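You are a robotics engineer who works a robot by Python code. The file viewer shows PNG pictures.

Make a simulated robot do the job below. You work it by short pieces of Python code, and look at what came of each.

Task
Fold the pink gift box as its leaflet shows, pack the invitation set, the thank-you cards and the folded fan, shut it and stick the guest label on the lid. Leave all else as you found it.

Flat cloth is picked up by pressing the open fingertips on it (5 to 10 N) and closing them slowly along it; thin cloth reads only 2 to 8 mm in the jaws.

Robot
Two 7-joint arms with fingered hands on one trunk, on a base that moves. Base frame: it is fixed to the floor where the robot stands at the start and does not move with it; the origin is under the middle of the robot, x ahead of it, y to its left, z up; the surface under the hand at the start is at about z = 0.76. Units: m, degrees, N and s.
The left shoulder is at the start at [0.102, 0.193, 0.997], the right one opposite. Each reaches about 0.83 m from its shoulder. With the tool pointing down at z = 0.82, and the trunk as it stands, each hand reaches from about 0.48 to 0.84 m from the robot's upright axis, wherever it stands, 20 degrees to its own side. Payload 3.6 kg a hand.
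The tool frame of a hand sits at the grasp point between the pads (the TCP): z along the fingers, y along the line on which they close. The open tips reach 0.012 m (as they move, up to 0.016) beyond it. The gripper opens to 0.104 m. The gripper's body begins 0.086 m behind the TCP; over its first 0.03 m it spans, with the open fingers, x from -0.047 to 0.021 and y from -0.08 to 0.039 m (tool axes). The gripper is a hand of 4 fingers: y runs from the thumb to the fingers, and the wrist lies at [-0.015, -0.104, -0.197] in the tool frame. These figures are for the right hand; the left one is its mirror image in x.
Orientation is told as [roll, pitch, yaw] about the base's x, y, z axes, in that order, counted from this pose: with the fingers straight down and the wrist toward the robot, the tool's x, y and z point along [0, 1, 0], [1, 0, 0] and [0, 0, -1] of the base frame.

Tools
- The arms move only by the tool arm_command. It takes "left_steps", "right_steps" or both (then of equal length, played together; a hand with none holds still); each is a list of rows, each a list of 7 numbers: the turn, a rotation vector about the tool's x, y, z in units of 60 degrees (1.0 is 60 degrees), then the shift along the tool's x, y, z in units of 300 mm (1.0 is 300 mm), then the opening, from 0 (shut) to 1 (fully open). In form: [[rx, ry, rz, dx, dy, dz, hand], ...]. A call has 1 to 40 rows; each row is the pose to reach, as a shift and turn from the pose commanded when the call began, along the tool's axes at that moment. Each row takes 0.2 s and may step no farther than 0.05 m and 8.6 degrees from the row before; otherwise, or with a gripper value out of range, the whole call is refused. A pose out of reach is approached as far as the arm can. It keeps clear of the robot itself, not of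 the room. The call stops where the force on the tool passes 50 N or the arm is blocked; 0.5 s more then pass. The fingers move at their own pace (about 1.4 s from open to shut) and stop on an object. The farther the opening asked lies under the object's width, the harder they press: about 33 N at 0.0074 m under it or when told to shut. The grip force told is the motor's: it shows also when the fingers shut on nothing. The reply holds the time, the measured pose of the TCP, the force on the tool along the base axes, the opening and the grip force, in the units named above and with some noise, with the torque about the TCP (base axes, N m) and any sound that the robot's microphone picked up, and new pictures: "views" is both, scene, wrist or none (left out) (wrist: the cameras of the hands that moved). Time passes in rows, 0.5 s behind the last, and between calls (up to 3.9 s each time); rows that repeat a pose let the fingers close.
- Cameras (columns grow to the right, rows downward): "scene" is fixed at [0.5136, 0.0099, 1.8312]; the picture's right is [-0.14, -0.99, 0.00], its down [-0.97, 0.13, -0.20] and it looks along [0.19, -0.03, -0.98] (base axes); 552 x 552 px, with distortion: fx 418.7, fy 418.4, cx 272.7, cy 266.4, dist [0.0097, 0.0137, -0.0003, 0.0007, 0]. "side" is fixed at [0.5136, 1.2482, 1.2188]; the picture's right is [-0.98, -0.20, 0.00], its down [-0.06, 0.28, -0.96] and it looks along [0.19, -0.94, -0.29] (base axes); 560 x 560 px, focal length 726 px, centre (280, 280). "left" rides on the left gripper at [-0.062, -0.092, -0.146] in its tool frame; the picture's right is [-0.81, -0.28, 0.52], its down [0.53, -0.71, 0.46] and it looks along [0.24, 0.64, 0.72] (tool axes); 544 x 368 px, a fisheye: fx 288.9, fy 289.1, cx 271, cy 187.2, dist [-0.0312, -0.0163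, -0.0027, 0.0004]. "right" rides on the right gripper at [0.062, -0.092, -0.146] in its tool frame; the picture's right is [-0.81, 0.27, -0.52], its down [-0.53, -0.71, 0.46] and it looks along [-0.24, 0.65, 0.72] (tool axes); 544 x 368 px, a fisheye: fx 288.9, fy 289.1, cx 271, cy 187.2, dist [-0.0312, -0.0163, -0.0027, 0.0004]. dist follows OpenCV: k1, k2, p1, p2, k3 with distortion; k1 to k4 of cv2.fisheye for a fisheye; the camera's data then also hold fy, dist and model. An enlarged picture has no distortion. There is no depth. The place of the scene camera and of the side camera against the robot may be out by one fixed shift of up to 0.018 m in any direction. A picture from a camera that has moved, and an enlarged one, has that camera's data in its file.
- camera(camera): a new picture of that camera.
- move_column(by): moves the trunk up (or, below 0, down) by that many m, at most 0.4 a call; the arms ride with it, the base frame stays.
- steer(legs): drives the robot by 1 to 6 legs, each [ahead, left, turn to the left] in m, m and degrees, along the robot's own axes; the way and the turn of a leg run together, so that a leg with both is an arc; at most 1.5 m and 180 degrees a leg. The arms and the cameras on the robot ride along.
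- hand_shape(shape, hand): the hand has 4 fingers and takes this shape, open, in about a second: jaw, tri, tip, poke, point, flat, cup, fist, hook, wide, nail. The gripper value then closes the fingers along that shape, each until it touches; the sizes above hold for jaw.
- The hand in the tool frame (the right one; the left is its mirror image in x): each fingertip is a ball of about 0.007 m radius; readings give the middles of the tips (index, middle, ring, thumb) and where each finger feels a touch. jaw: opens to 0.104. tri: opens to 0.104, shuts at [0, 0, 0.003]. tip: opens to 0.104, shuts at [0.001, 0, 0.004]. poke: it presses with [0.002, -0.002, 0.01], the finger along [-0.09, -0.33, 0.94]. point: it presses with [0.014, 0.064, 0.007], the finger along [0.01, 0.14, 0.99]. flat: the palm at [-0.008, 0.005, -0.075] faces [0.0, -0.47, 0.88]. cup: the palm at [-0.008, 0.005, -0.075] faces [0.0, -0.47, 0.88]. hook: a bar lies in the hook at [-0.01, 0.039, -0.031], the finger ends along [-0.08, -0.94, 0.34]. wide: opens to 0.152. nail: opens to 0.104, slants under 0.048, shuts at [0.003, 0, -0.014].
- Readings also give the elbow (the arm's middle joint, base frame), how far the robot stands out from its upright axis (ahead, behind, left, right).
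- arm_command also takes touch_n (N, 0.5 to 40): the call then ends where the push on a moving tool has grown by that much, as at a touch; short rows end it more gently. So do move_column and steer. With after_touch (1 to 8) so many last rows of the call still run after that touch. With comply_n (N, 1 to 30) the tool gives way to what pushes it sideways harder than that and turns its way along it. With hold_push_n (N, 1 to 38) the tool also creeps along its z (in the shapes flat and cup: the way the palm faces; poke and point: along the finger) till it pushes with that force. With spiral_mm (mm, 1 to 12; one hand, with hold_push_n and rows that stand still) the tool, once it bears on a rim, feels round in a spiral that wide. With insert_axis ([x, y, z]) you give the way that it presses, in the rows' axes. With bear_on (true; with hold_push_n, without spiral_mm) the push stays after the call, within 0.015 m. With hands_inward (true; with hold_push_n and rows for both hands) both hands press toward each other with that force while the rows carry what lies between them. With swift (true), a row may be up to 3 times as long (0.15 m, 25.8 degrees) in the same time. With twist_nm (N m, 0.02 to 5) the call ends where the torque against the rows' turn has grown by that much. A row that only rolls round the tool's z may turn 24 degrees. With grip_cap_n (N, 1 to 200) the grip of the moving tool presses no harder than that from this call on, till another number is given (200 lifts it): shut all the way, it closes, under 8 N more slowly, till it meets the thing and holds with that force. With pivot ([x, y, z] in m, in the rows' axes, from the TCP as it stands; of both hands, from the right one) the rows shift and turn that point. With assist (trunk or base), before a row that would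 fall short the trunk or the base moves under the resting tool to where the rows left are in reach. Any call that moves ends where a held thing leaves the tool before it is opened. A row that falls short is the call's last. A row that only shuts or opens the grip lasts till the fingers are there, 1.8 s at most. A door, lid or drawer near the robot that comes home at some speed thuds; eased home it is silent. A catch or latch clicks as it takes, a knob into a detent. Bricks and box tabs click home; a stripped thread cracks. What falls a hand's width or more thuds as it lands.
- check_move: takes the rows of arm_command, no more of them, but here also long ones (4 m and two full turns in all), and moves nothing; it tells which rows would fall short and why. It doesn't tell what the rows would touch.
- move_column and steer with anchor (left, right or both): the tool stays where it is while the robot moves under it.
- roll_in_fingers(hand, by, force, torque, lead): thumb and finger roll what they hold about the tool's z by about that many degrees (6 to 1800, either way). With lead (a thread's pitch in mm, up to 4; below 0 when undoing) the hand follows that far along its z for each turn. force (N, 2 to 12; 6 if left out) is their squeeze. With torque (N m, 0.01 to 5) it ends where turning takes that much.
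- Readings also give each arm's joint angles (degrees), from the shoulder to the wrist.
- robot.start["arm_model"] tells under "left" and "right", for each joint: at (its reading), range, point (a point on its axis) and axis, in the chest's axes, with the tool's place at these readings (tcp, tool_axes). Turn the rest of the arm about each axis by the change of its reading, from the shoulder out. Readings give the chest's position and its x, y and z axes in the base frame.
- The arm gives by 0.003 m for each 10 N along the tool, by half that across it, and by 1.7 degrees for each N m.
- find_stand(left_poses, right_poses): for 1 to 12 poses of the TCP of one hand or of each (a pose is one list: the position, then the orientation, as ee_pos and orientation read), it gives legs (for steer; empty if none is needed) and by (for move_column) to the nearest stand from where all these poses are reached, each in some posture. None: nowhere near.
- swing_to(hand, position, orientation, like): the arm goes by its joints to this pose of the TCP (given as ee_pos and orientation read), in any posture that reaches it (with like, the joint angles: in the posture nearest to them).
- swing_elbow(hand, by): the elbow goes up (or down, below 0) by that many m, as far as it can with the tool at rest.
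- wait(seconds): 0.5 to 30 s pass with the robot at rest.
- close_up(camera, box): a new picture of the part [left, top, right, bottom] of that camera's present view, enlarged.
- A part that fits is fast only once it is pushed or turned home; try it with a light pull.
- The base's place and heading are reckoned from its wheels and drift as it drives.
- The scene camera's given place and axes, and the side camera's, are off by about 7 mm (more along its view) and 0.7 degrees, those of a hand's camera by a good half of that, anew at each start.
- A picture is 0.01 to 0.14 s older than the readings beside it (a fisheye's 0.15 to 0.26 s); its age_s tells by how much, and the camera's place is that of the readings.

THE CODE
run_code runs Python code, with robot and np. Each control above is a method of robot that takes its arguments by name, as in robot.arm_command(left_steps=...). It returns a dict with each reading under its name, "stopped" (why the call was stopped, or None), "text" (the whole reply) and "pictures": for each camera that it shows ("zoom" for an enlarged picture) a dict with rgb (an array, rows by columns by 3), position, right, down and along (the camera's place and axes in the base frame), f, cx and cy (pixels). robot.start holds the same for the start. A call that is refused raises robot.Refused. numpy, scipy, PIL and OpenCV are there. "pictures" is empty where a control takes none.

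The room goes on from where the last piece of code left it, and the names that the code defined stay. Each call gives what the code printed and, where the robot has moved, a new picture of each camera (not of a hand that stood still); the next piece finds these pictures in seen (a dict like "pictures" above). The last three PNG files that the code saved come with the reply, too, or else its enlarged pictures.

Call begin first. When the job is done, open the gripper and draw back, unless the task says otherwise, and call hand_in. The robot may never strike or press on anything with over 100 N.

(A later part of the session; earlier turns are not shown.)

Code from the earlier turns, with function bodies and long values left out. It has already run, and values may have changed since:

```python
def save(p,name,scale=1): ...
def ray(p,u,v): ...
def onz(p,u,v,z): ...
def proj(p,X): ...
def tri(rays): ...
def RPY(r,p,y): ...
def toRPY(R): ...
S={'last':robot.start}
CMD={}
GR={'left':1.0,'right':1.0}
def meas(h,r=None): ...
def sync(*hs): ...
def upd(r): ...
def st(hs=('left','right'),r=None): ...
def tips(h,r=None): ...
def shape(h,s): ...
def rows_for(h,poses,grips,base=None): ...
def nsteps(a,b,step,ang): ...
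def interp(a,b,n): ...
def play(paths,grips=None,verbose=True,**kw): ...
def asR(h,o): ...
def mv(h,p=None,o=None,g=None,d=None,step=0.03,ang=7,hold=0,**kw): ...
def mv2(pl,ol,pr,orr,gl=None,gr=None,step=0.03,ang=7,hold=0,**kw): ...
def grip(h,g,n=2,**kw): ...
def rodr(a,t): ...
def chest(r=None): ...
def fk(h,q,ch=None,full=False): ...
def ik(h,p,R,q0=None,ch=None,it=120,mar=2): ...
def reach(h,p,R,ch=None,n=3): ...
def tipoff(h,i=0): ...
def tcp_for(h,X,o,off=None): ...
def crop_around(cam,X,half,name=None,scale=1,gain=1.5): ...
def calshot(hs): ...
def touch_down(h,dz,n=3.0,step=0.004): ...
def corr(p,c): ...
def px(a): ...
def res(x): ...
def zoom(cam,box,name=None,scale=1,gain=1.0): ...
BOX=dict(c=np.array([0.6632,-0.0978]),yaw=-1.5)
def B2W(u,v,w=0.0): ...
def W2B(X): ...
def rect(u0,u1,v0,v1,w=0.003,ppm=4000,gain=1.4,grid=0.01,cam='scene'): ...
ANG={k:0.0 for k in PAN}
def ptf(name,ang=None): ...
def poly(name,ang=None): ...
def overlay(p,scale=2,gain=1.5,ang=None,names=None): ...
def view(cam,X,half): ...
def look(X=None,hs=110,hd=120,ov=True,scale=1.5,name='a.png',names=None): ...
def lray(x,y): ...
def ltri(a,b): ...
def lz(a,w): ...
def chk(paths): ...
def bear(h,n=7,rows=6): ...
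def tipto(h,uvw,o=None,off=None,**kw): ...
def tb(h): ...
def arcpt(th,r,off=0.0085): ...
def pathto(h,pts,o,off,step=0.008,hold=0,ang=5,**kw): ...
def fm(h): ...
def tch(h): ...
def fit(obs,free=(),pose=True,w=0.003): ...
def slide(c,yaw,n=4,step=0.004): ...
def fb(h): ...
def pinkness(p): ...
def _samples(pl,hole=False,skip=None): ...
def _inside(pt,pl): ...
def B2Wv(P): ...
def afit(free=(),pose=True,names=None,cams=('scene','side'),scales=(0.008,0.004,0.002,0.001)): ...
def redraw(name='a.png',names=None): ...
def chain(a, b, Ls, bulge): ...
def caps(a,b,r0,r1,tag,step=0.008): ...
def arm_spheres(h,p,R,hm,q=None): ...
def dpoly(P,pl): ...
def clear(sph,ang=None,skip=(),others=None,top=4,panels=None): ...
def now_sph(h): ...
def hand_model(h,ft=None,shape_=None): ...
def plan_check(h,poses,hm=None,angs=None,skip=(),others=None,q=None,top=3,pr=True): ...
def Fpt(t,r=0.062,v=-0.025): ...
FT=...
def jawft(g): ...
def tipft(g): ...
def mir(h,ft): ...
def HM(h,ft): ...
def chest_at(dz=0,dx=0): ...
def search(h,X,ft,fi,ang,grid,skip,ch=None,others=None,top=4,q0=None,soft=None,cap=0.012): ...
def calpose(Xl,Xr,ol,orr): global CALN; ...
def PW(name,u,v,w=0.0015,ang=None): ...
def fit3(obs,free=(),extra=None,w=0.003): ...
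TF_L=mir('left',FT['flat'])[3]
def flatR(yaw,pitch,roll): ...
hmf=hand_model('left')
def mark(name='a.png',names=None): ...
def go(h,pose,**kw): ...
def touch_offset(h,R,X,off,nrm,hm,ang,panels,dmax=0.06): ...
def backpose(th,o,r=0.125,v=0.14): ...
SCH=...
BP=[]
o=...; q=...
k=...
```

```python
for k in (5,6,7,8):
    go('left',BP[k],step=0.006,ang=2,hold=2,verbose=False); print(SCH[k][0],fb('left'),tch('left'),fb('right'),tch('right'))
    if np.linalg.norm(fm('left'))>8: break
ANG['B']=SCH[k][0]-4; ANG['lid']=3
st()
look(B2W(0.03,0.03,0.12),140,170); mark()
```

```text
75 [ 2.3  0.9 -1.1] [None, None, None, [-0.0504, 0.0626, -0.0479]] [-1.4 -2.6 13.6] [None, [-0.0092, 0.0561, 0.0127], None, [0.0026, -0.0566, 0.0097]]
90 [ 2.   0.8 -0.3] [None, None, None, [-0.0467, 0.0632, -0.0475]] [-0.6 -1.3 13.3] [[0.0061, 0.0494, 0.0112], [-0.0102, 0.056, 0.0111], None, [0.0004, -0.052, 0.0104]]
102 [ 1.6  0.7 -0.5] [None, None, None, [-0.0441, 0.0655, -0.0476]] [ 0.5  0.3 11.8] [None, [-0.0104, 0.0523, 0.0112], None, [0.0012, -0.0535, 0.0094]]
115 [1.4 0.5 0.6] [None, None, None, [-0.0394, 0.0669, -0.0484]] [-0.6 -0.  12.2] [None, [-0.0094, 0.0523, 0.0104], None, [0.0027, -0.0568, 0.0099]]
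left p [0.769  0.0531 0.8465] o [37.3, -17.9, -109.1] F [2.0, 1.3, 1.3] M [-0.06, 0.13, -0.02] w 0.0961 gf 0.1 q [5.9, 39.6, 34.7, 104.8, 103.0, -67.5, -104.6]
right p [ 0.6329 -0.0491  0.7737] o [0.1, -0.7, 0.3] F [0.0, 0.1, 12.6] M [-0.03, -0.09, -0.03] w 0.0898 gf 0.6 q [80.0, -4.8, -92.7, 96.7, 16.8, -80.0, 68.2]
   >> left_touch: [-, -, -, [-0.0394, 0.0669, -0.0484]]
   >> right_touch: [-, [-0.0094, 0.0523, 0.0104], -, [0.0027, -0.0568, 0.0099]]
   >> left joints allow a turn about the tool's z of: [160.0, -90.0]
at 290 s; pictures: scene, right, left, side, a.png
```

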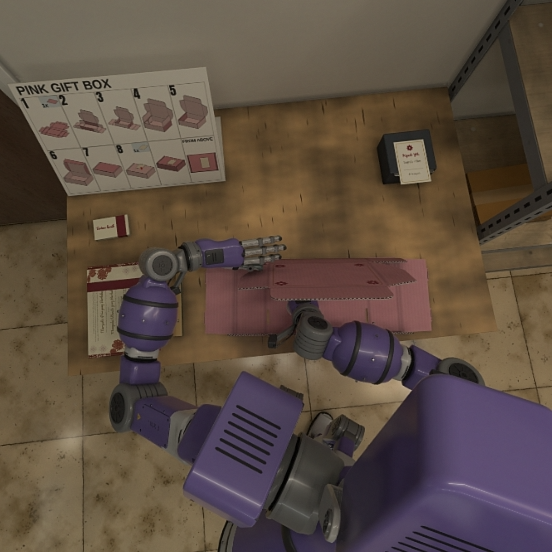

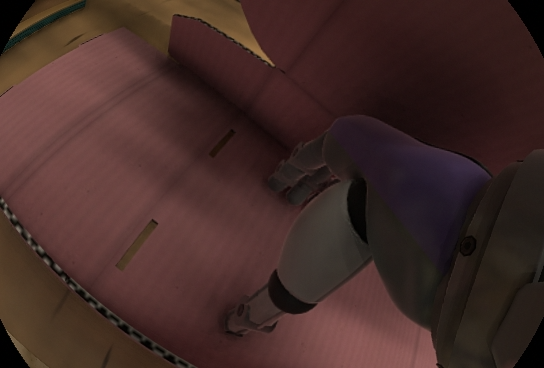

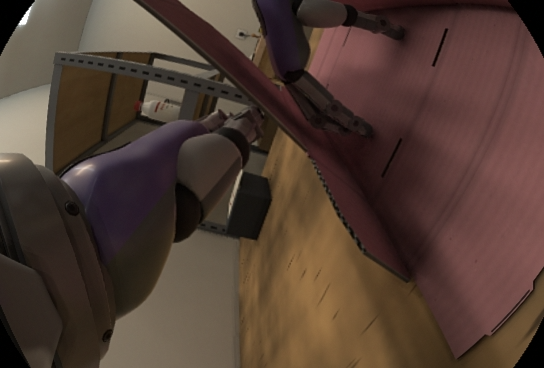

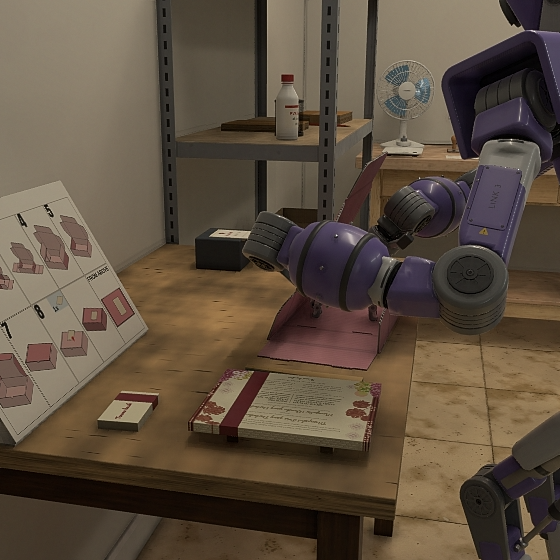

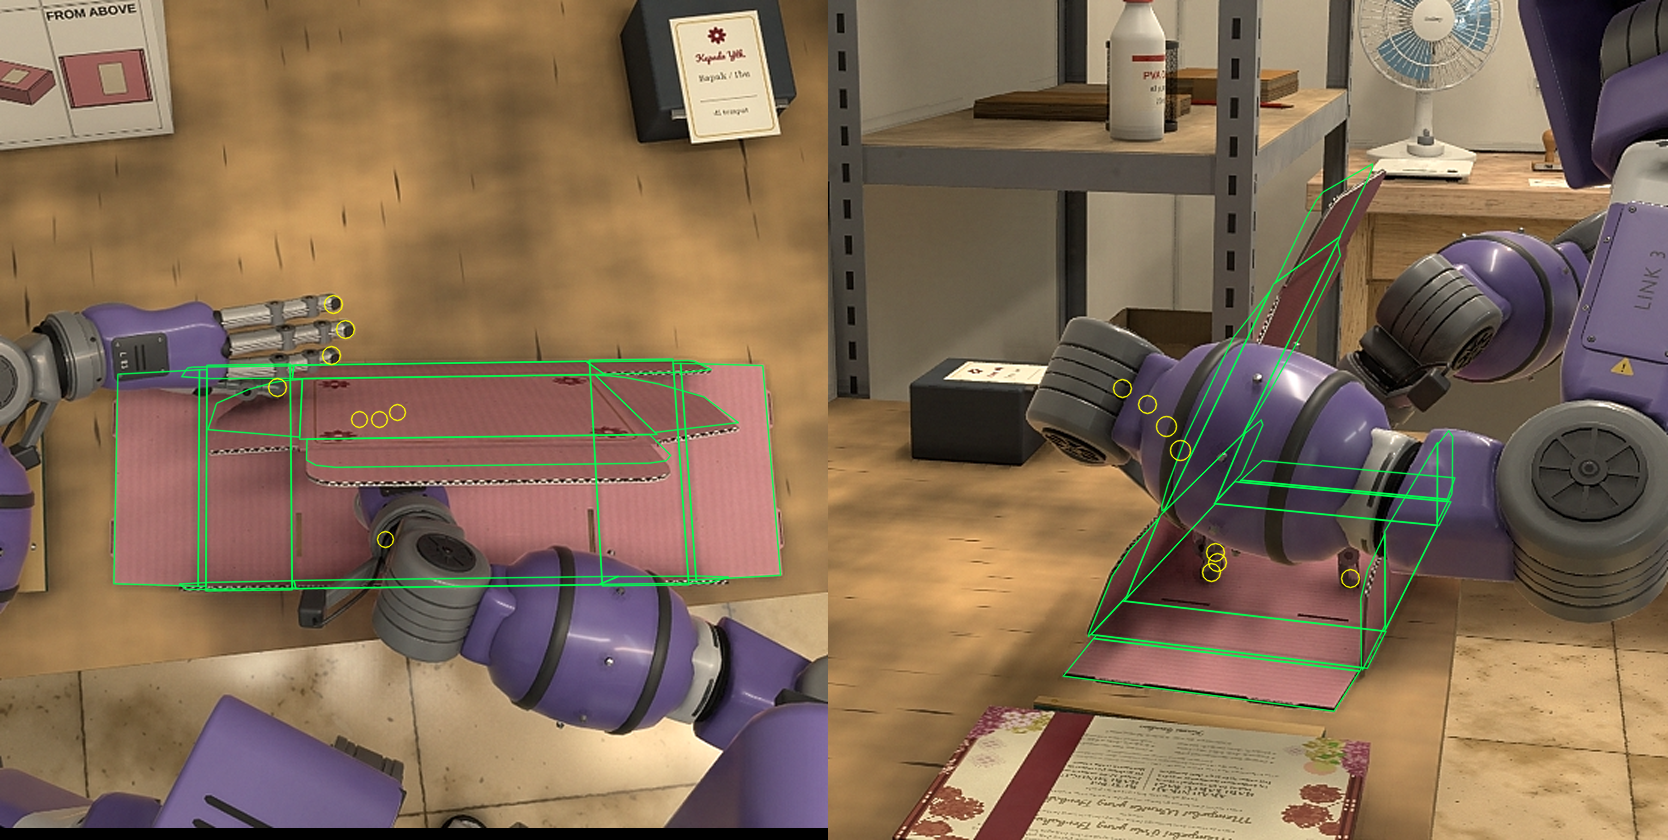

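```python
fit([('eBR',.152,-.221,(711,371)),('wR',.331,-.184,(738,428)),('wL',.331,.184,(210,452))],free=['B','lid','wL'],pose=False,w=0.0015)
for k in (7,6,5,4):
    go('left',BP[k],step=0.008,ang=3,hold=2,verbose=False); print(SCH[k][0],fb('left'),tch('left'))
ANG.update(B=68,lid=0,wL=0)
look(B2W(0.08,0.03,0.12),140,170); mark()
hmj=HM('right',jawft(1.0))
for o in [(0,2,0),(0,2,15),(0,-10,0),(0,-10,15)]:
  for uf in (-0.03,-0.04):
    R=RPY(*o); p=B2W(uf,0.06,0.0105)-R@jawft(1.0)[1]
    print(o,uf,end=' '); plan_check('right',[(p,R)],hmj,[dict(ANG,B=130,lid=6,wL=10,F=90)],skip=[('index','base'),('middle','base'),('ring','base'),('index','table'),('middle','table'),('ring','table')],top=4)
```

```text
BOX {'c': array([ 0.6318, -0.1085]), 'yaw': -6.625} {'B': 112.6, 'lid': 2.1, 'wL': 11.2} res mm [0.3 0.3 0.1]
102 [ 1.3  0.2 -0.2] [None, None, None, [-0.042, 0.0663, -0.048]]
90 [ 0.8  0.  -0.2] [None, None, None, [-0.0428, 0.0649, -0.0467]]
75 [ 0.5  0.4 -0.2] [None, None, None, [-0.0479, 0.0626, -0.0479]]
60 [ 0.1 -0.1 -0.6] None
(0, 2, 0) -0.03 0 ik0.0000 [ 76.  -2. -97. 111.  14. -92.  74.] [(0.0076, 'wrist', 'tuck'), (0.0111, 'thumb2', 'table'), (0.0206, 'thumb0', 'F'), (0.0274, 'palm', 'lid')]
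(0, 2, 0) -0.04 0 ik0.0000 [ 76.  -2. -98. 113.  13. -93.  75.] [(0.0157, 'wrist', 'tuck'), (0.0167, 'thumb2', 'table'), (0.0199, 'palm', 'F'), (0.0344, 'palm', 'lid')]
(0, 2, 15) -0.03 0 ik0.0000 [ 81.   4. -97. 114.  21. -80.  62.] [(-0.0011, 'wrist', 'tuck'), (0.0106, 'thumb2', 'table'), (0.0184, 'thumb0', 'F'), (0.0209, 'wrist', 'lid')]
(0, 2, 15) -0.04 0 ik0.0001 [ 80.   5. -98. 116.  20. -81.  63.] [(0.0074, 'wrist', 'tuck'), (0.0159, 'thumb2', 'table'), (0.019, 'palm', 'F'), (0.0295, 'palm', 'lid')]
(0, -10, 0) -0.03 0 ik0.0001 [  73.    1. -104.  113.   -4.  -89.   80.] [(-0.0013, 'thumb2', 'table'), (0.0071, 'palm', 'F'), (0.0434, 'thumb2', 'base'), (0.0451, 'palm', 'lid')]
(0, -10, 0) -0.04 0 ik0.0001 [  73.    1. -105.  115.   -5.  -90.   80.] [(0.0053, 'palm', 'F'), (0.0086, 'thumb2', 'table'), (0.0463, 'palm', 'eFL'), (0.047, 'index2', 'oL')]
(0, -10, 15) -0.03 0 ik0.0000 [  78.    9. -104.  117.    2.  -73.   69.] [(-0.0025, 'thumb2', 'table'), (0.0068, 'palm', 'F'), (0.0388, 'thumb2', 'base'), (0.0395, 'palm', 'lid')]
(0, -10, 15) -0.04 0 ik0.0000 [  77.    9. -104.  119.    1.  -74.   70.] [(0.0053, 'palm', 'F'), (0.0074, 'thumb2', 'table'), (0.0464, 'palm', 'lid'), (0.0481, 'index2', 'oL')]
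at 296 s; pictures: scene, left, side, a.png
```

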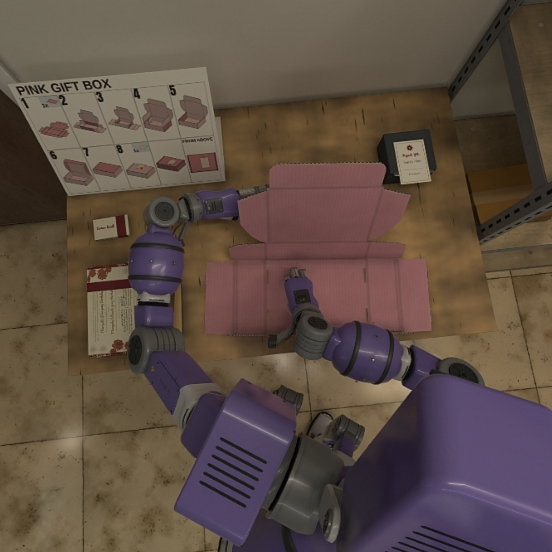

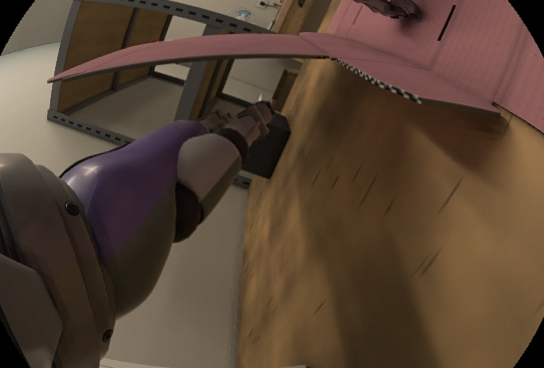

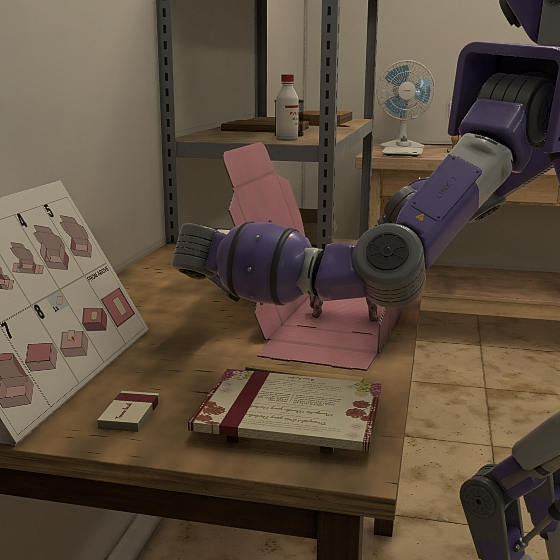

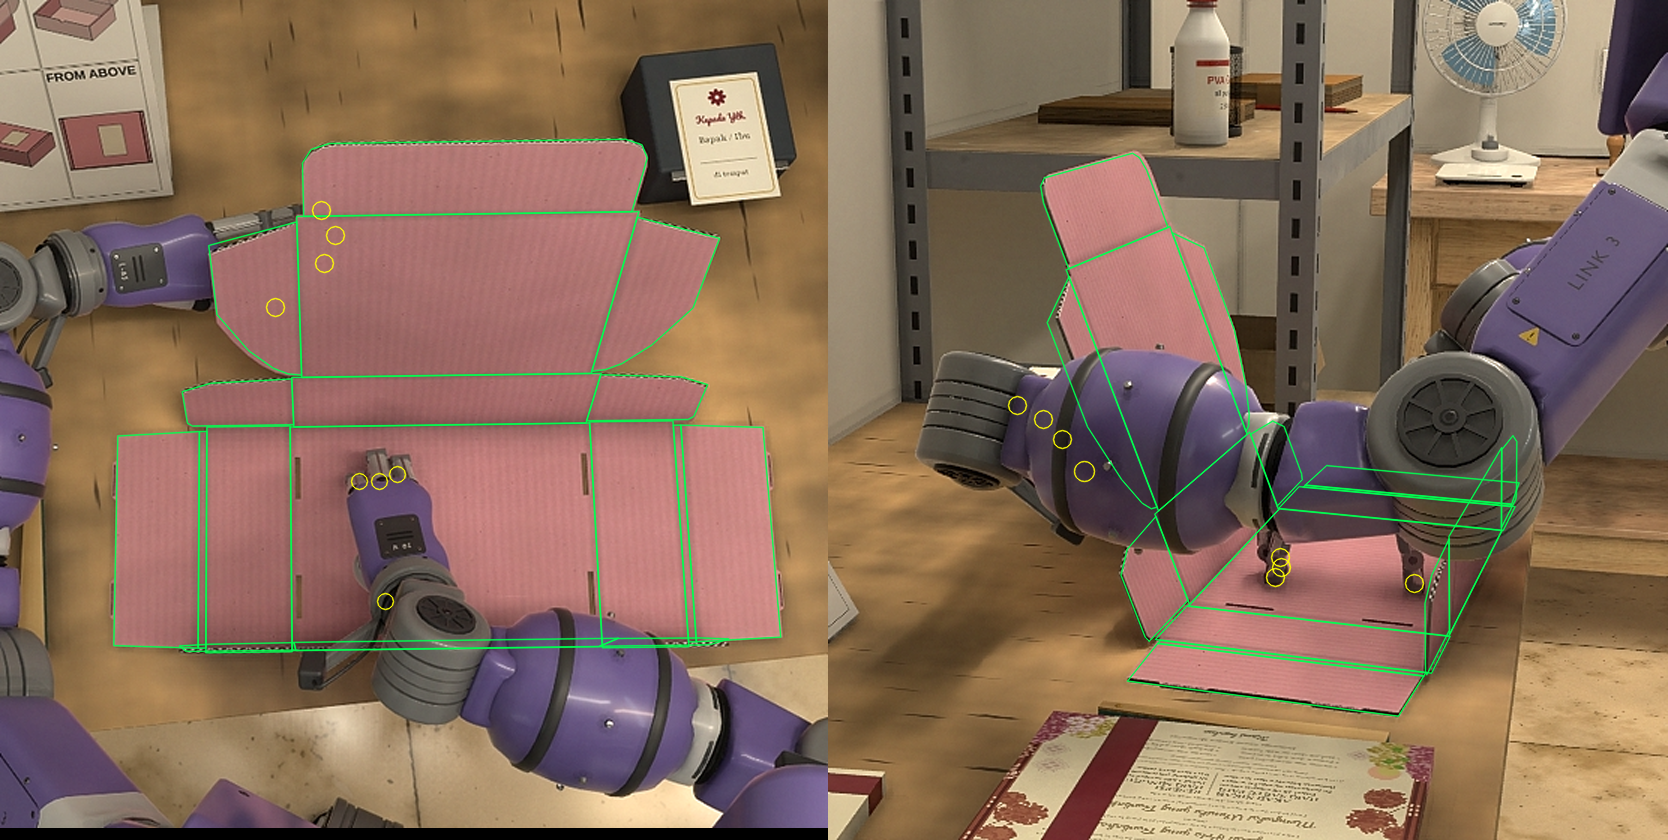

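```python
sync('right'); mv('right',d=[0,0,0.085],step=0.015,verbose=False)
o=(0,-4,-2); R=RPY(*o); off=jawft(1.0)[1]
go('right',(B2W(-0.04,0.09,0.095)-R@off,R),g=1.0,hold=1,verbose=False)
go('right',(B2W(-0.04,0.09,0.022)-R@off,R),step=0.012,verbose=False)
touch_down('right',0.02,3); bear('right',12); print(tb('right'))
for k in (5,6,7,8):
    go('left',BP[k],step=0.008,ang=3,hold=1,verbose=False); print(SCH[k][0],fb('left'),tch('left'),fb('right'))
pose,ang,d=backpose(130,(-96,-20,30)); go('left',pose,step=0.005,ang=2,hold=2); print(fb('left'),fb('right'))
ANG.update(B=128,lid=3,wL=11)
look(B2W(0.03,0.03,0.12),140,170); mark()
```

```text
right p [ 0.5423 -0.0028  0.7677] o [-0.1, -6.0, -2.2] F [-4.1, -1.0, 13.0] M [-0.17, -0.81, -0.18] w 0.0958 gf 0.0 q [56.7, -3.9, -93.0, 109.6, -11.0, -92.7, 64.2]
   >> right_touch: [-, [-0.0111, 0.062, 0.0124], -, [0.0103, -0.0225, -0.0688]]
   >> right joints allow a turn about the tool's z of: [50.0, -160.0]
[[-0.0439  0.1048  0.0117]
 [-0.0414  0.0887  0.0112]
 [-0.0403  0.0713  0.0152]
 [-0.156   0.0907  0.0009]]
75 [1.1 0.6 0.6] None [-3.7 -3.5 12.1]
90 [-0.5 -0.8  0. ] None [-1.6 -2.5 10.5]
102 [ 0.7 -0.  -0.7] [None, None, None, [-0.0486, 0.0629, -0.0488]] [-0.8 -2.1 11.2]
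115 [ 1.1 -0.5  1. ] [None, None, None, [-0.0473, 0.0626, -0.0478]] [-2.7 -1.9 10.9]
left p [0.7377 0.0606 0.8246] o [31.6, -17.3, -106.1] F [2.3, 0.5, 1.2] M [-0.03, 0.11, 0.08] w 0.0961 gf 0.1 q [-0.3, 38.5, 35.5, 108.5, 101.7, -66.2, -100.7]
   >> left_touch: [-, -, -, [-0.0474, 0.0628, -0.0483]]
   >> right_touch: [-, [-0.0093, 0.0623, 0.0108], -, [0.0102, -0.024, -0.0682]]
   >> left joints allow a turn about the tool's z of: [160.0, -90.0]
[1.4 0.  0.9] [-3.1 -1.1 11.3]
at 314 s; pictures: scene, right, left, side, a.png
```

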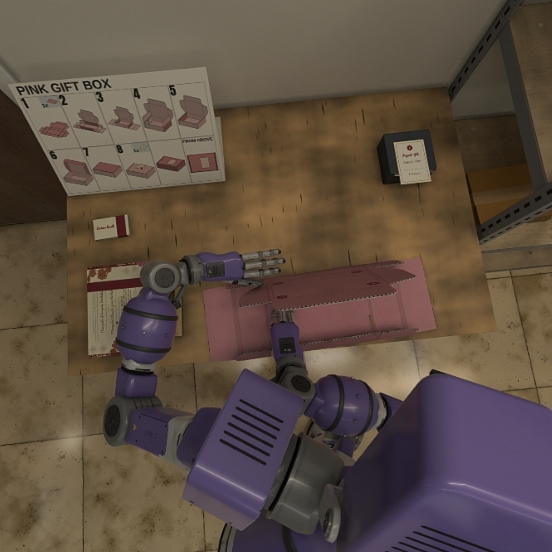

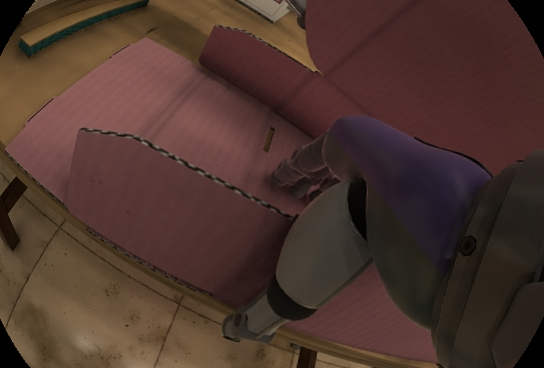

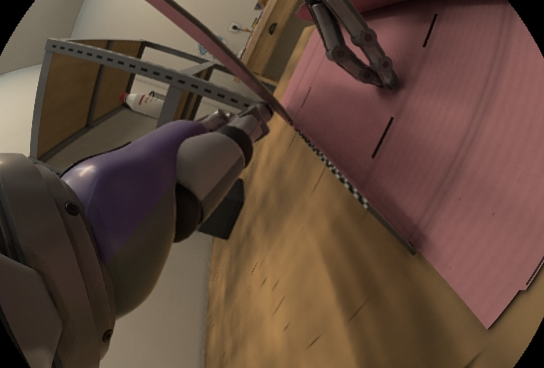

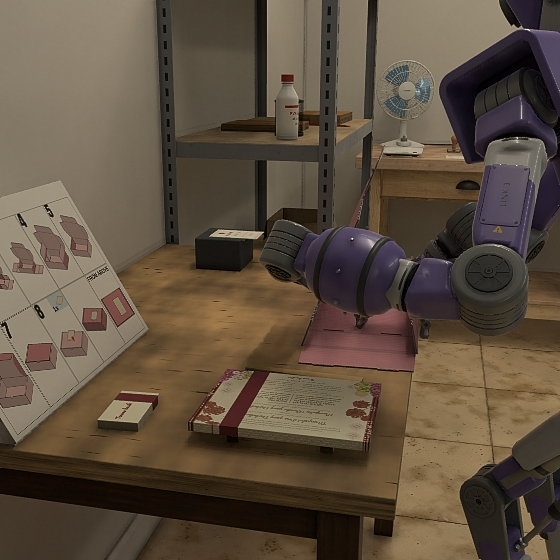

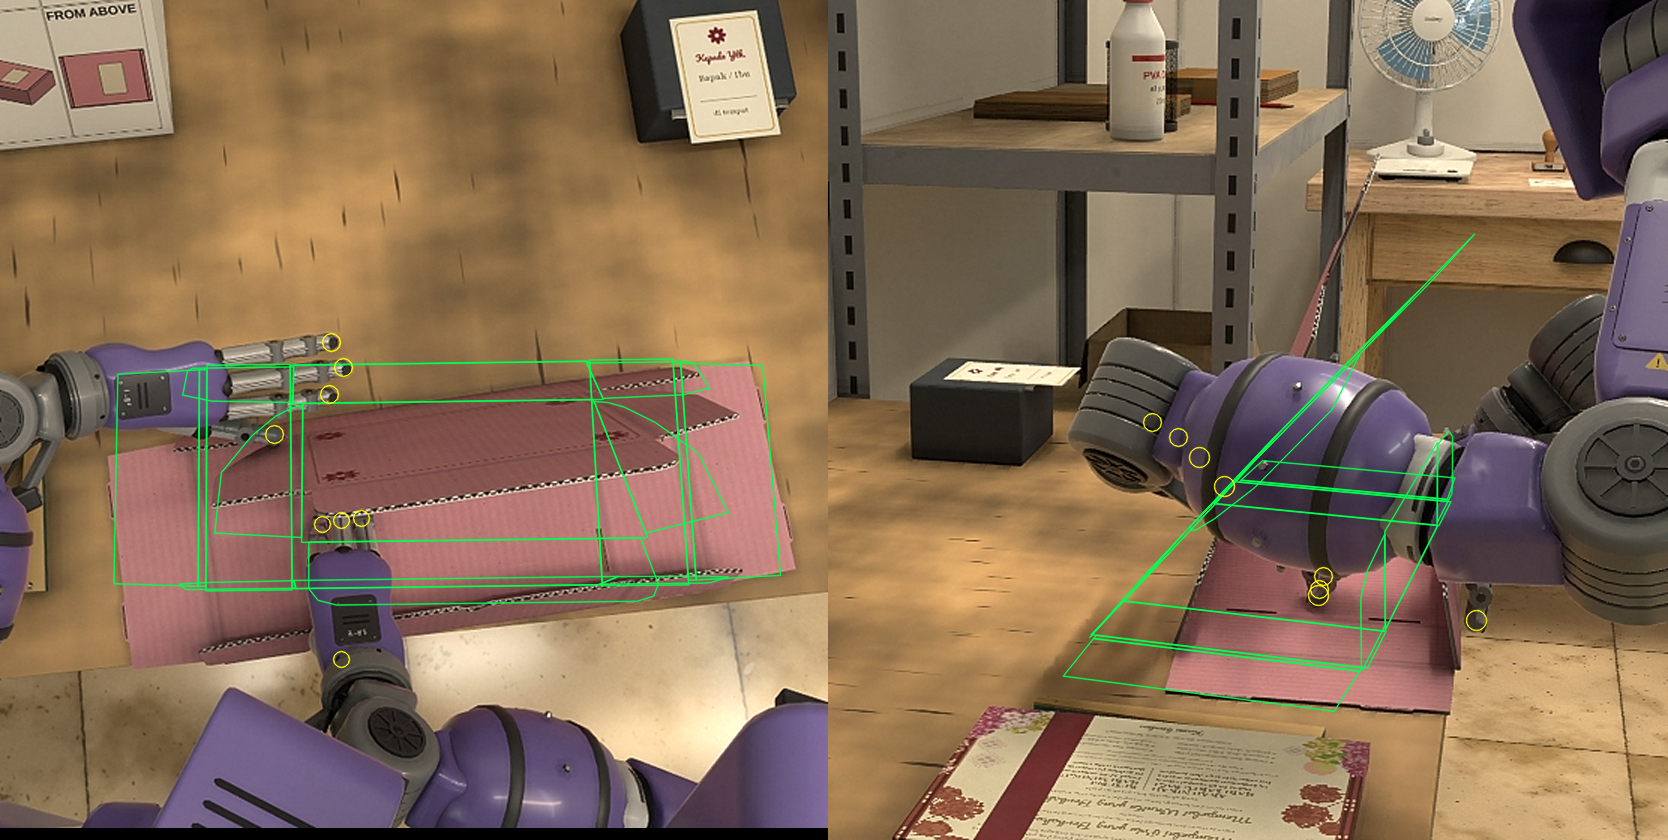

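```python
BOX['c']=np.array([0.60,-0.11]); BOX['yaw']=1; ANG.update(B=105,F=100)
fit([('iL',.091,.283,(108,456)),('iL',-.091,.283,(132,666)),('iR',.091,-.283,(752,364)),('iR',-.091,-.283,(795,567)),('iL',.091,.283,(1166,691)),('iL',-.091,.283,(1444,712)),('eBR',.152,-.221,(699,374)),('eBL',.152,.221,(174,450)),('wR',.331,-.184,(738,415)),('wL',.331,.184,(212,505)),('eFL',-.152,.221,(199,650)),('eFR',-.152,-.221,(742,570))],free=['B','lid','wL','F'],w=0.002)
print(tb('right'),tb('left')); mark()
```

```text
BOX {'c': array([ 0.5982, -0.1078]), 'yaw': 0.8989477787174464} {'B': 109.4, 'lid': 0.0, 'wL': 8.4, 'F': 101.9} res mm [1.7 1.  2.8 2.  2.  2.8 1.1 0.3 0.4 0.6 0.2 0.3]
[[ 0.0041  0.1087  0.0128]
 [ 0.0045  0.0924  0.0123]
 [ 0.0032  0.075   0.0163]
 [-0.1096  0.1094  0.002 ]] [[0.0961 0.0895 0.1078]
 [0.1137 0.076  0.1182]
 [0.1321 0.0832 0.1301]
 [0.072  0.1371 0.1003]]
at 314 s; pictures: a.png
```

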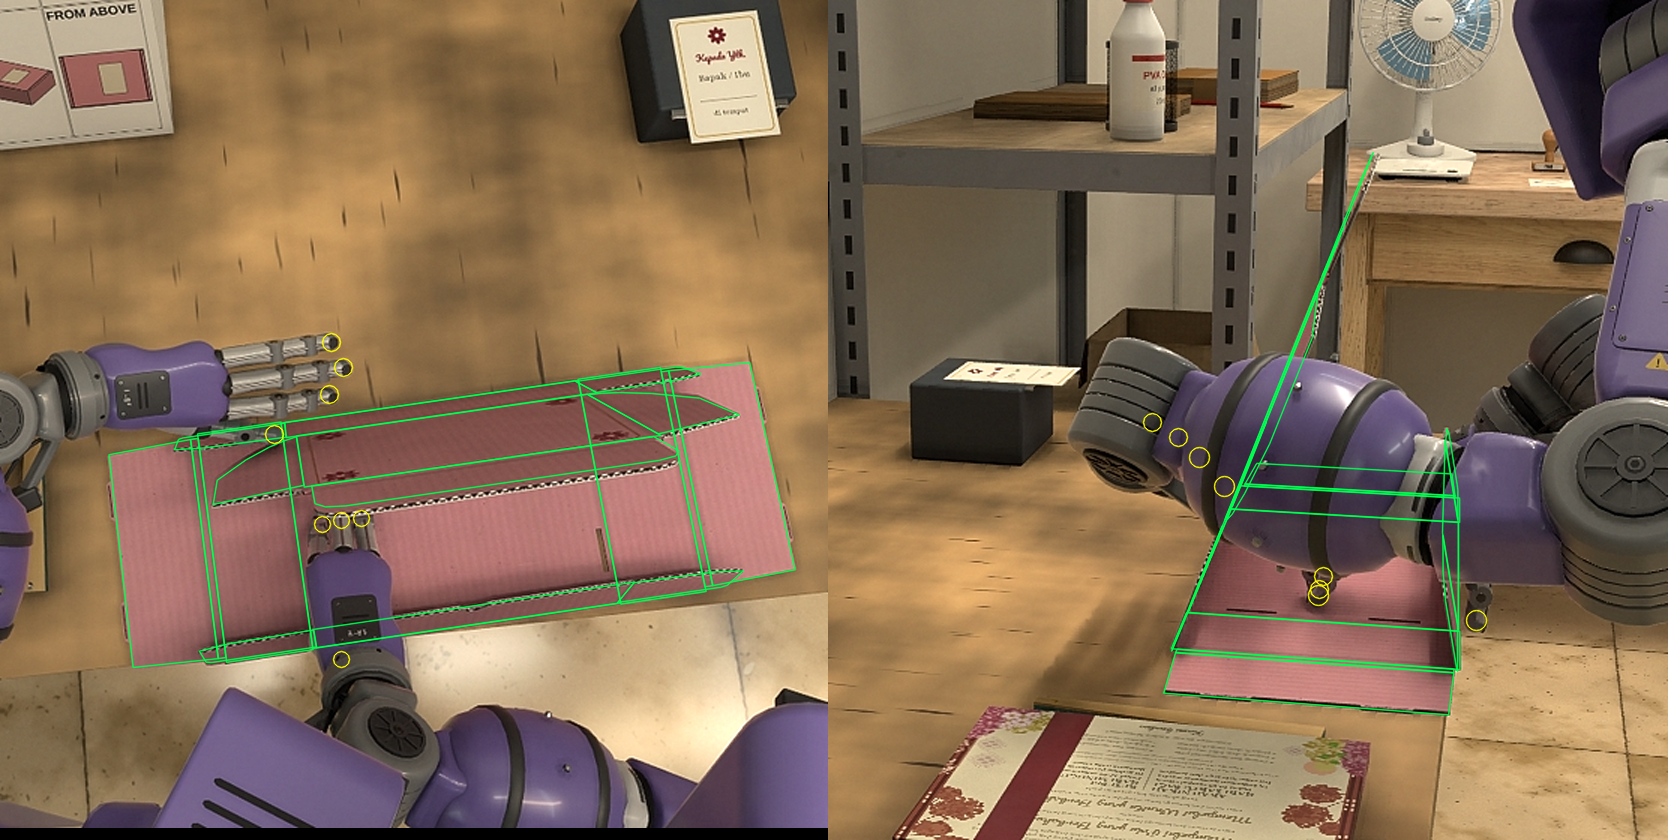

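```python
for th in (118,124,130):
    print(th,clear(now_sph('right'),dict(ANG,B=th,lid=3,wL=11),panels=['lid','tuck','wL','wR','B'],skip=[('','table')],top=3))
q=None
for th,o in [(116,(-90,-21,30)),(123,(-90,-20,30)),(131,(-90,-20,30))]:
    pose,ang,d=backpose(th,o); w,q=plan_check('left',[pose],hmf,[ang],q=q,top=3,others=now_sph('right'))
print(clear(now_sph('left'),others=now_sph('right')))
```

```text
118 [(0.0471, 'index0', 'lid'), (0.0479, 'index0', 'wL'), (0.0523, 'middle0', 'B')]
124 [(0.0358, 'palm', 'lid'), (0.0366, 'palm', 'wL'), (0.045, 'middle1', 'B')]
130 [(0.0195, 'palm', 'lid'), (0.0206, 'palm', 'wL'), (0.0291, 'wrist', 'tuck')]
0 ik0.0000 [ -8.  33.  42. 117. 100. -63. -96.] [(-0.0, 'thumb2', 'wL'), (0.0132, 'thumb2', 'lid'), (0.0454, 'thumb2', 'B')]
0 ik0.0000 [-10.  31.  42. 120.  99. -62. -96.] [(-0.0, 'thumb2', 'wL'), (0.0132, 'thumb2', 'lid'), (0.0454, 'thumb2', 'B')]
0 ik0.0000 [-12.  29.  42. 121.  98. -62. -98.] [(-0.0, 'thumb2', 'wL'), (0.0132, 'thumb2', 'lid'), (0.0343, 'thumb2', 'other')]
[(0.0031, 'thumb2', 'wL'), (0.0109, 'thumb2', 'lid'), (0.0227, 'thumb2', 'B'), (0.0238, 'thumb2', 'eBL')]
at 314 s; pictures: none, as the robot has not moved
```

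```python
for th,o in [(116,(-92,-21,30)),(124,(-91,-20,30)),(131,(-90,-20,30))]:
    pose,ang,d=backpose(th,o); go('left',pose,step=0.005,ang=2,hold=2,verbose=False); print(th,fb('left'),fb('right'))
ANG.update(B=129,lid=2,wL=11)
look(B2W(0.03,0.03,0.12),140,170,name='b.png')
for th,o in [(116,(-90,-21,30)),(100,(-90,-22,32)),(85,(-88,-24,34)),(72,(-86,-24,34))]:
    pose,ang,d=backpose(th,o); go('left',pose,step=0.008,ang=3,verbose=False)
ANG.update(B=88,lid=0,wL=4)
look(B2W(0.03,0.03,0.12),140,170)
```

```text
116 [ 1.2 -0.1  1. ] [-2.5 -0.9 11.6]
124 [1.  0.6 0.2] [-3.3 -0.4 11.2]
131 [1.1 0.1 0.9] [-2.5 -1.1 11.2]
at 329 s; pictures: scene, left, side, b.png, a.png
```

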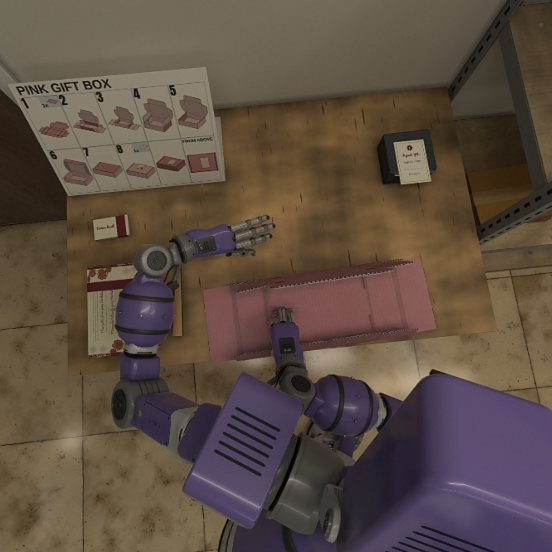

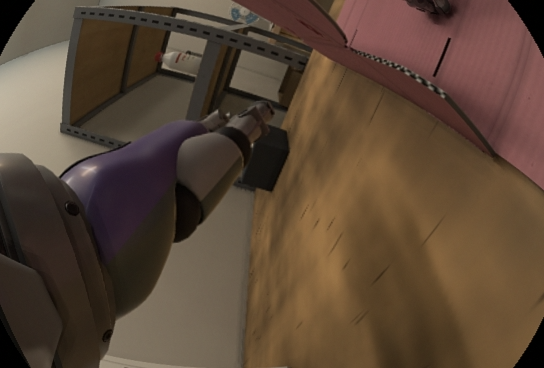

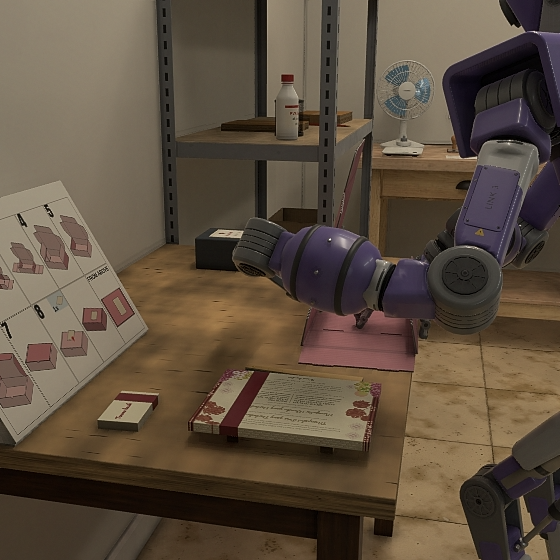

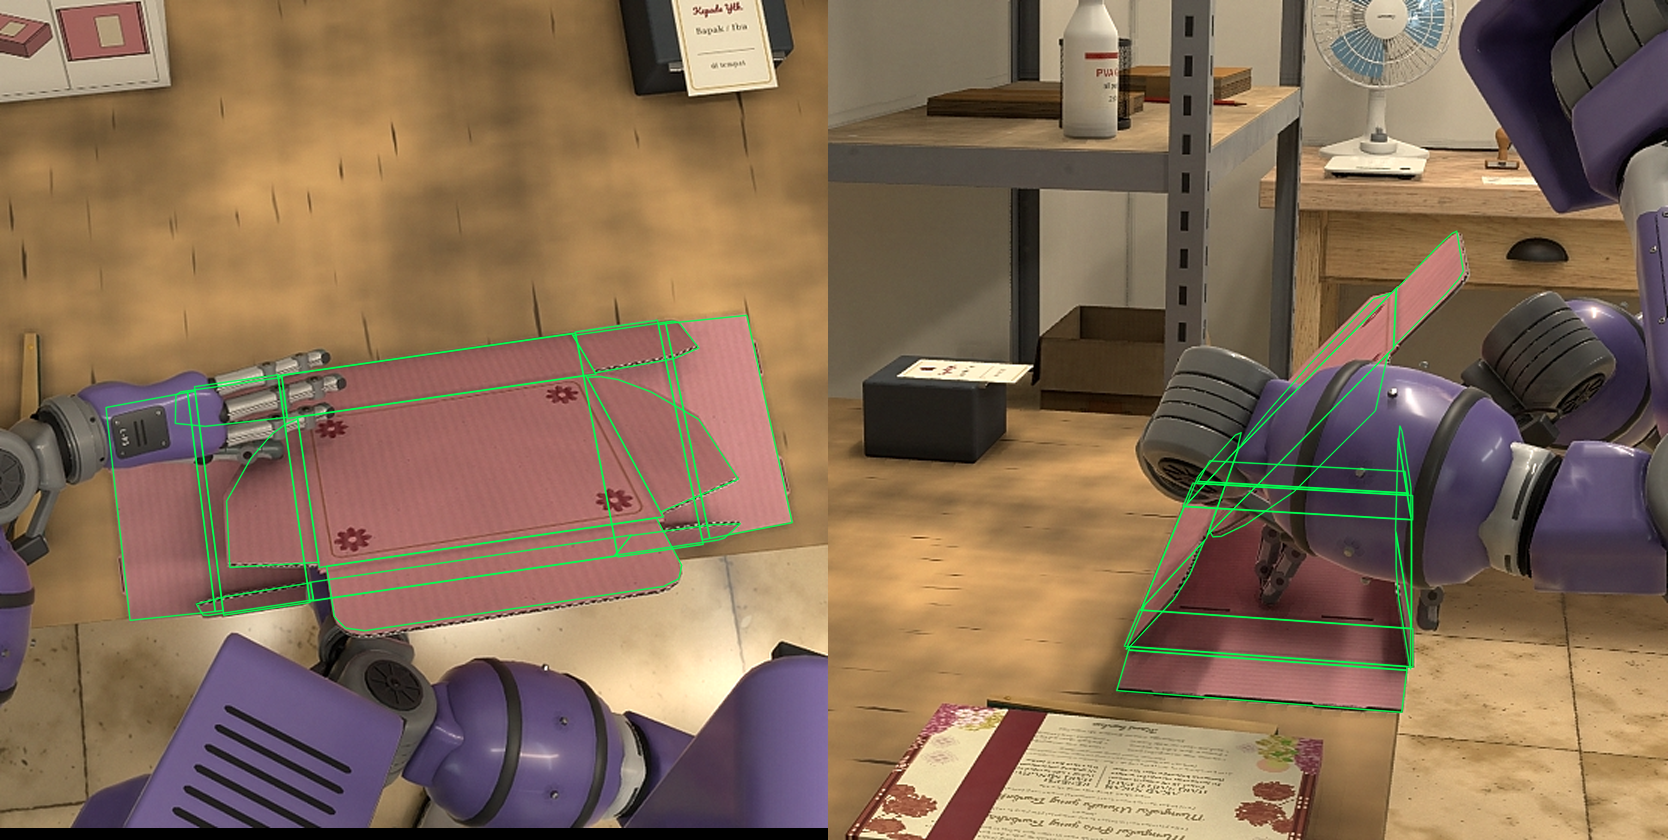

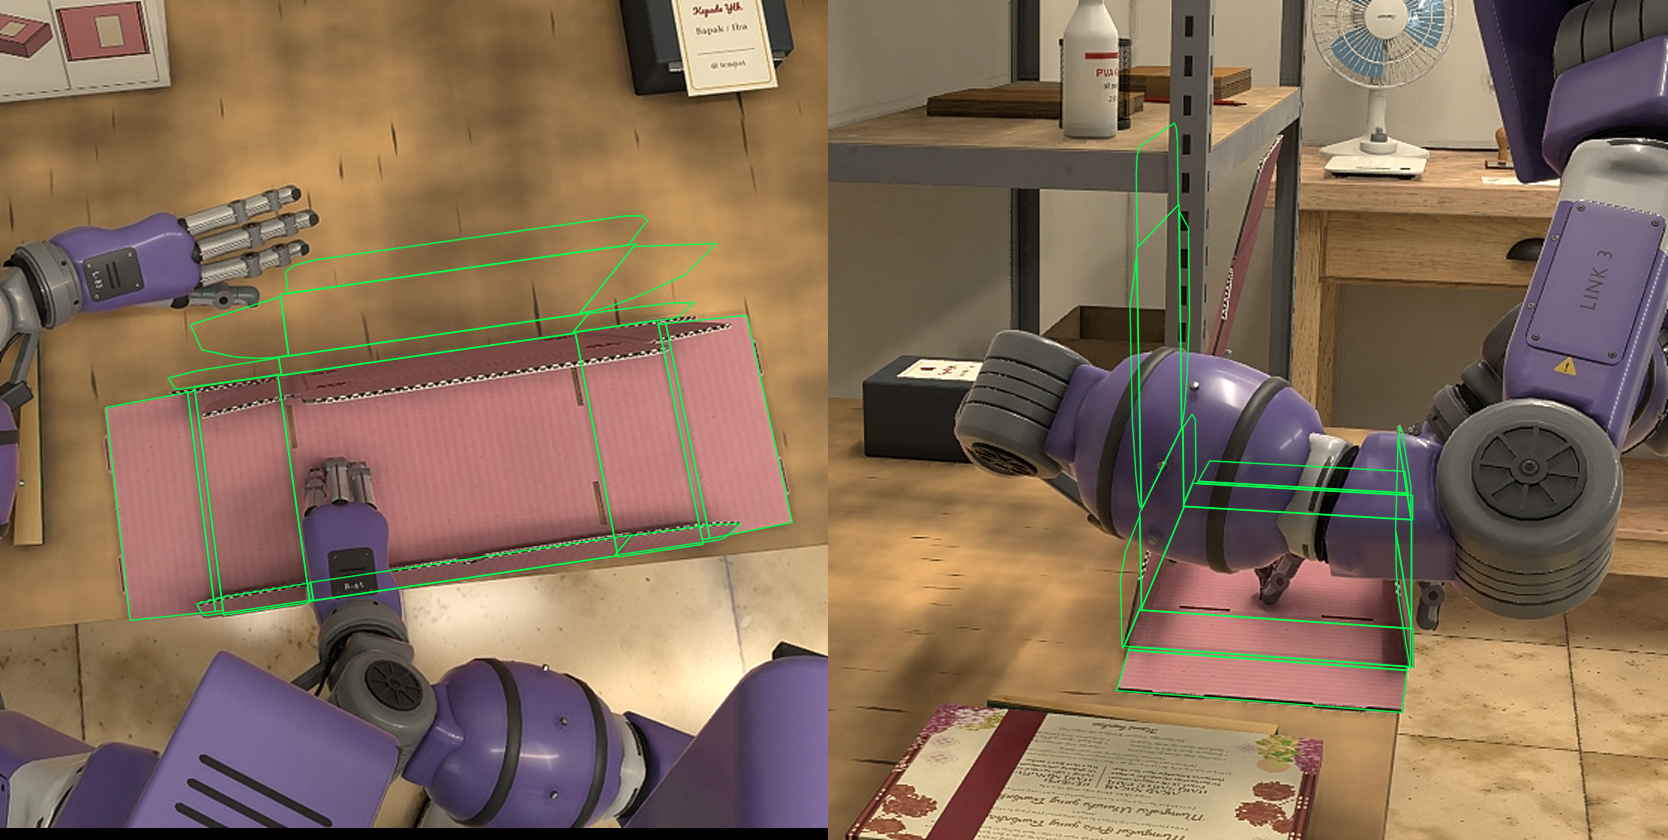

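```python
ANG['B']=100
fit([('eBR',.152,-.221,(695,318)),('eBL',.152,.221,(172,393)),('wR',.331,-.184,(731,325)),('wL',.331,.184,(203,415))],free=['B','lid','wL'],pose=False,w=0.0015)
RF_L=mir('left',FT['flat'])[2]
def runposes(h,poses,step=0.015,ang=5,check=True,angs=None,minc=0.008,skip=(),**kw):
    cur=CMD[h]; P=[]
    for b in poses: P+=interp(cur,b,nsteps(cur,b,step,ang)); cur=b
    if check:
        oth=now_sph('left' if h=='right' else 'right'); hm=hand_model(h); q=np.array(S['last'][h+'_joint angles']); worst=(9,)
        for i,(p,R) in enumerate(P):
            q,e=ik(h,p,R,q,it=30,mar=0.5); c=clear(arm_spheres(h,p,R,hm,q),None,skip,oth,1)[0]
            if e>0.004: print('ik miss',i,e,q.round(0))
            if c[0]<worst[0]: worst=c+(i,len(P))
        print(h,'min clearance',worst)
        if worst[0]<minc: raise RuntimeError('too close')
        r=robot.check_move(**{h+'_steps':rows_for(h,poses,[GR[h]]*len(poses))})
        if 'every row is in reach' not in r['text']: print(r['text']); raise RuntimeError('unreachable')
    hold=kw.pop('hold',0); g=kw.pop('g',None)
    r=play({h:P+[cur]*hold},None if g is None else {h:g},verbose=False,**kw)
    if (r['stopped'] and 'touch_n' not in kw) or (not r['stopped'] and np.linalg.norm(meas(h)[0]-cur[0])>0.008): st(h); raise RuntimeError('ended short')
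    return r
R=flatR(-70,-26,0)
def ringat(u,v,w,R=R): return (B2W(u,v,w)-R@RF_L,R)
print(tb('left'))
runposes('left',[ringat(0.20,0.24,0.16),ringat(0.10,0.25,0.21),ringat(0.03,0.24,0.22),ringat(0.03,0.10,0.22)])
def lidu(th,w=0.22): return 0.097+w/np.tan(np.radians(th))-0.009
for th in (90,80,72):
    runposes('left',[ringat(lidu(th),0.10,0.22)],step=0.008,check=False,hold=3); print(th,fb('left'))
runposes('left',[ringat(0.04,0.10,0.22)],step=0.01,check=False,hold=3)
ANG['B']=88
look(B2W(0.03,0.03,0.12),140,170)
```

```text
BOX {'c': array([ 0.5982, -0.1078]), 'yaw': 0.8989477787174464} {'B': 101.9, 'lid': 0.4, 'wL': 8.5} res mm [1.2 1.8 0.  0.2]
[[0.1732 0.0968 0.1274]
 [0.1916 0.0864 0.1399]
 [0.2079 0.0968 0.1525]
 [0.143  0.14   0.1155]]
ik miss 32 0.008130660123485255 [-22.  16.  58. 144. 104. -69. -54.]
left min clearance (0.0015, 'ring2', 'wL', 26, 33)
Traceback (most recent call last):
  File "code63", line 25, in <module>
    runposes('left',[ringat(0.20,0.24,0.16),ringat(0.10,0.25,0.21),ringat(0.03,0.24,0.22),ringat(0.03,0.10,0.22)])
    ~~~~~~~~^^^^^^^^^^^^^^^^^^^^^^^^^^^^^^^^^^^^^^^^^^^^^^^^^^^^^^^^^^^^^^^^^^^^^^^^^^^^^^^^^^^^^^^^^^^^^^^^^^^^^^
  File "code63", line 15, in runposes
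    if worst[0]<minc: raise RuntimeError('too close')
                      ^^^^^^^^^^^^^^^^^^^^^^^^^^^^^^^
RuntimeError: too close
at 329 s; pictures: none, as the robot has not moved
```

```python
R=flatR(-84,-26,0)
runposes('left',[ringat(0.20,0.24,0.15,R),ringat(0.10,0.25,0.17,R),ringat(0.035,0.24,0.175,R),ringat(0.035,0.11,0.175,R)],minc=0.003)
for th in (90,80,72):
    runposes('left',[ringat(lidu(th,0.175),0.11,0.175,R)],step=0.008,check=False,hold=3); print(th,fb('left'))
runposes('left',[ringat(0.05,0.11,0.175,R)],step=0.01,check=False,hold=3)
ANG['B']=88
look(B2W(0.03,0.03,0.12),140,170)
```

```text
left min clearance (0.0047, 'ring1', 'wL', 26, 31)
Traceback (most recent call last):
  File "code64", line 5, in <module>
    runposes('left',[ringat(lidu(th,0.175),0.11,0.175,R)],step=0.008,check=False,hold=3); print(th,fb('left'))
                            ^^^^
NameError: name 'lidu' is not defined
at 338 s; pictures: scene, left, side
```

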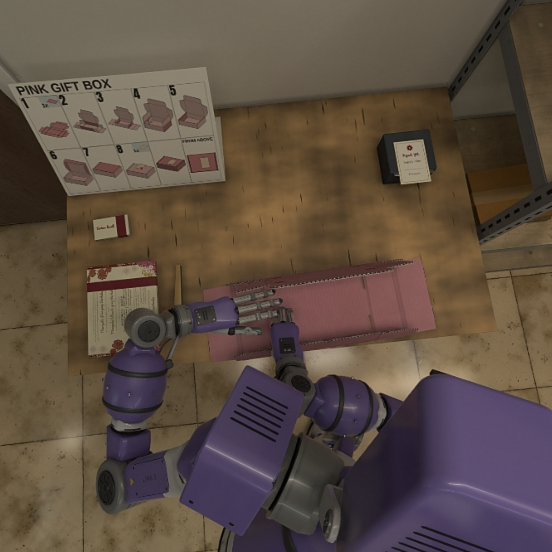

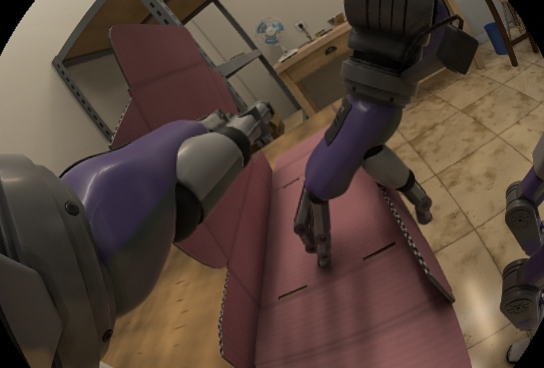

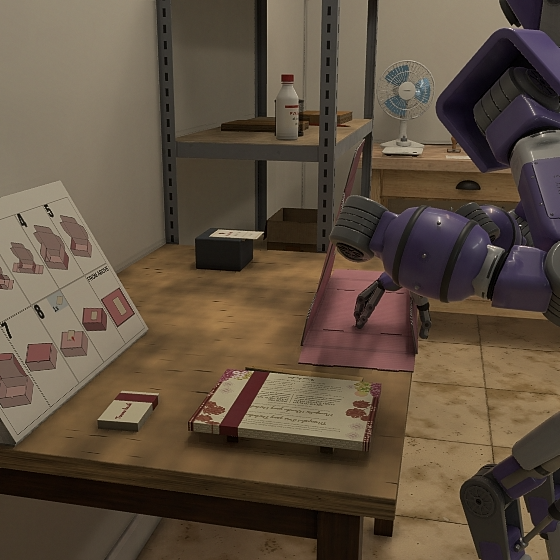

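```python
def lidu(th,w=0.22): return 0.097+w/np.tan(np.radians(th))-0.009
for th in (90,80,72):
    runposes('left',[ringat(lidu(th,0.175),0.11,0.175,R)],step=0.008,check=False,hold=3); print(th,fb('left'))
runposes('left',[ringat(0.045,0.11,0.175,R)],step=0.01,check=False,hold=3)
ANG['B']=88
look(B2W(0.03,0.03,0.12),140,170)
```

```text
90 [0.2 0.1 0.1]
80 [-0.3  0.2  0.3]
72 [-0.3 -0.2  0.1]
at 349 s; pictures: scene, left, side, a.png
```

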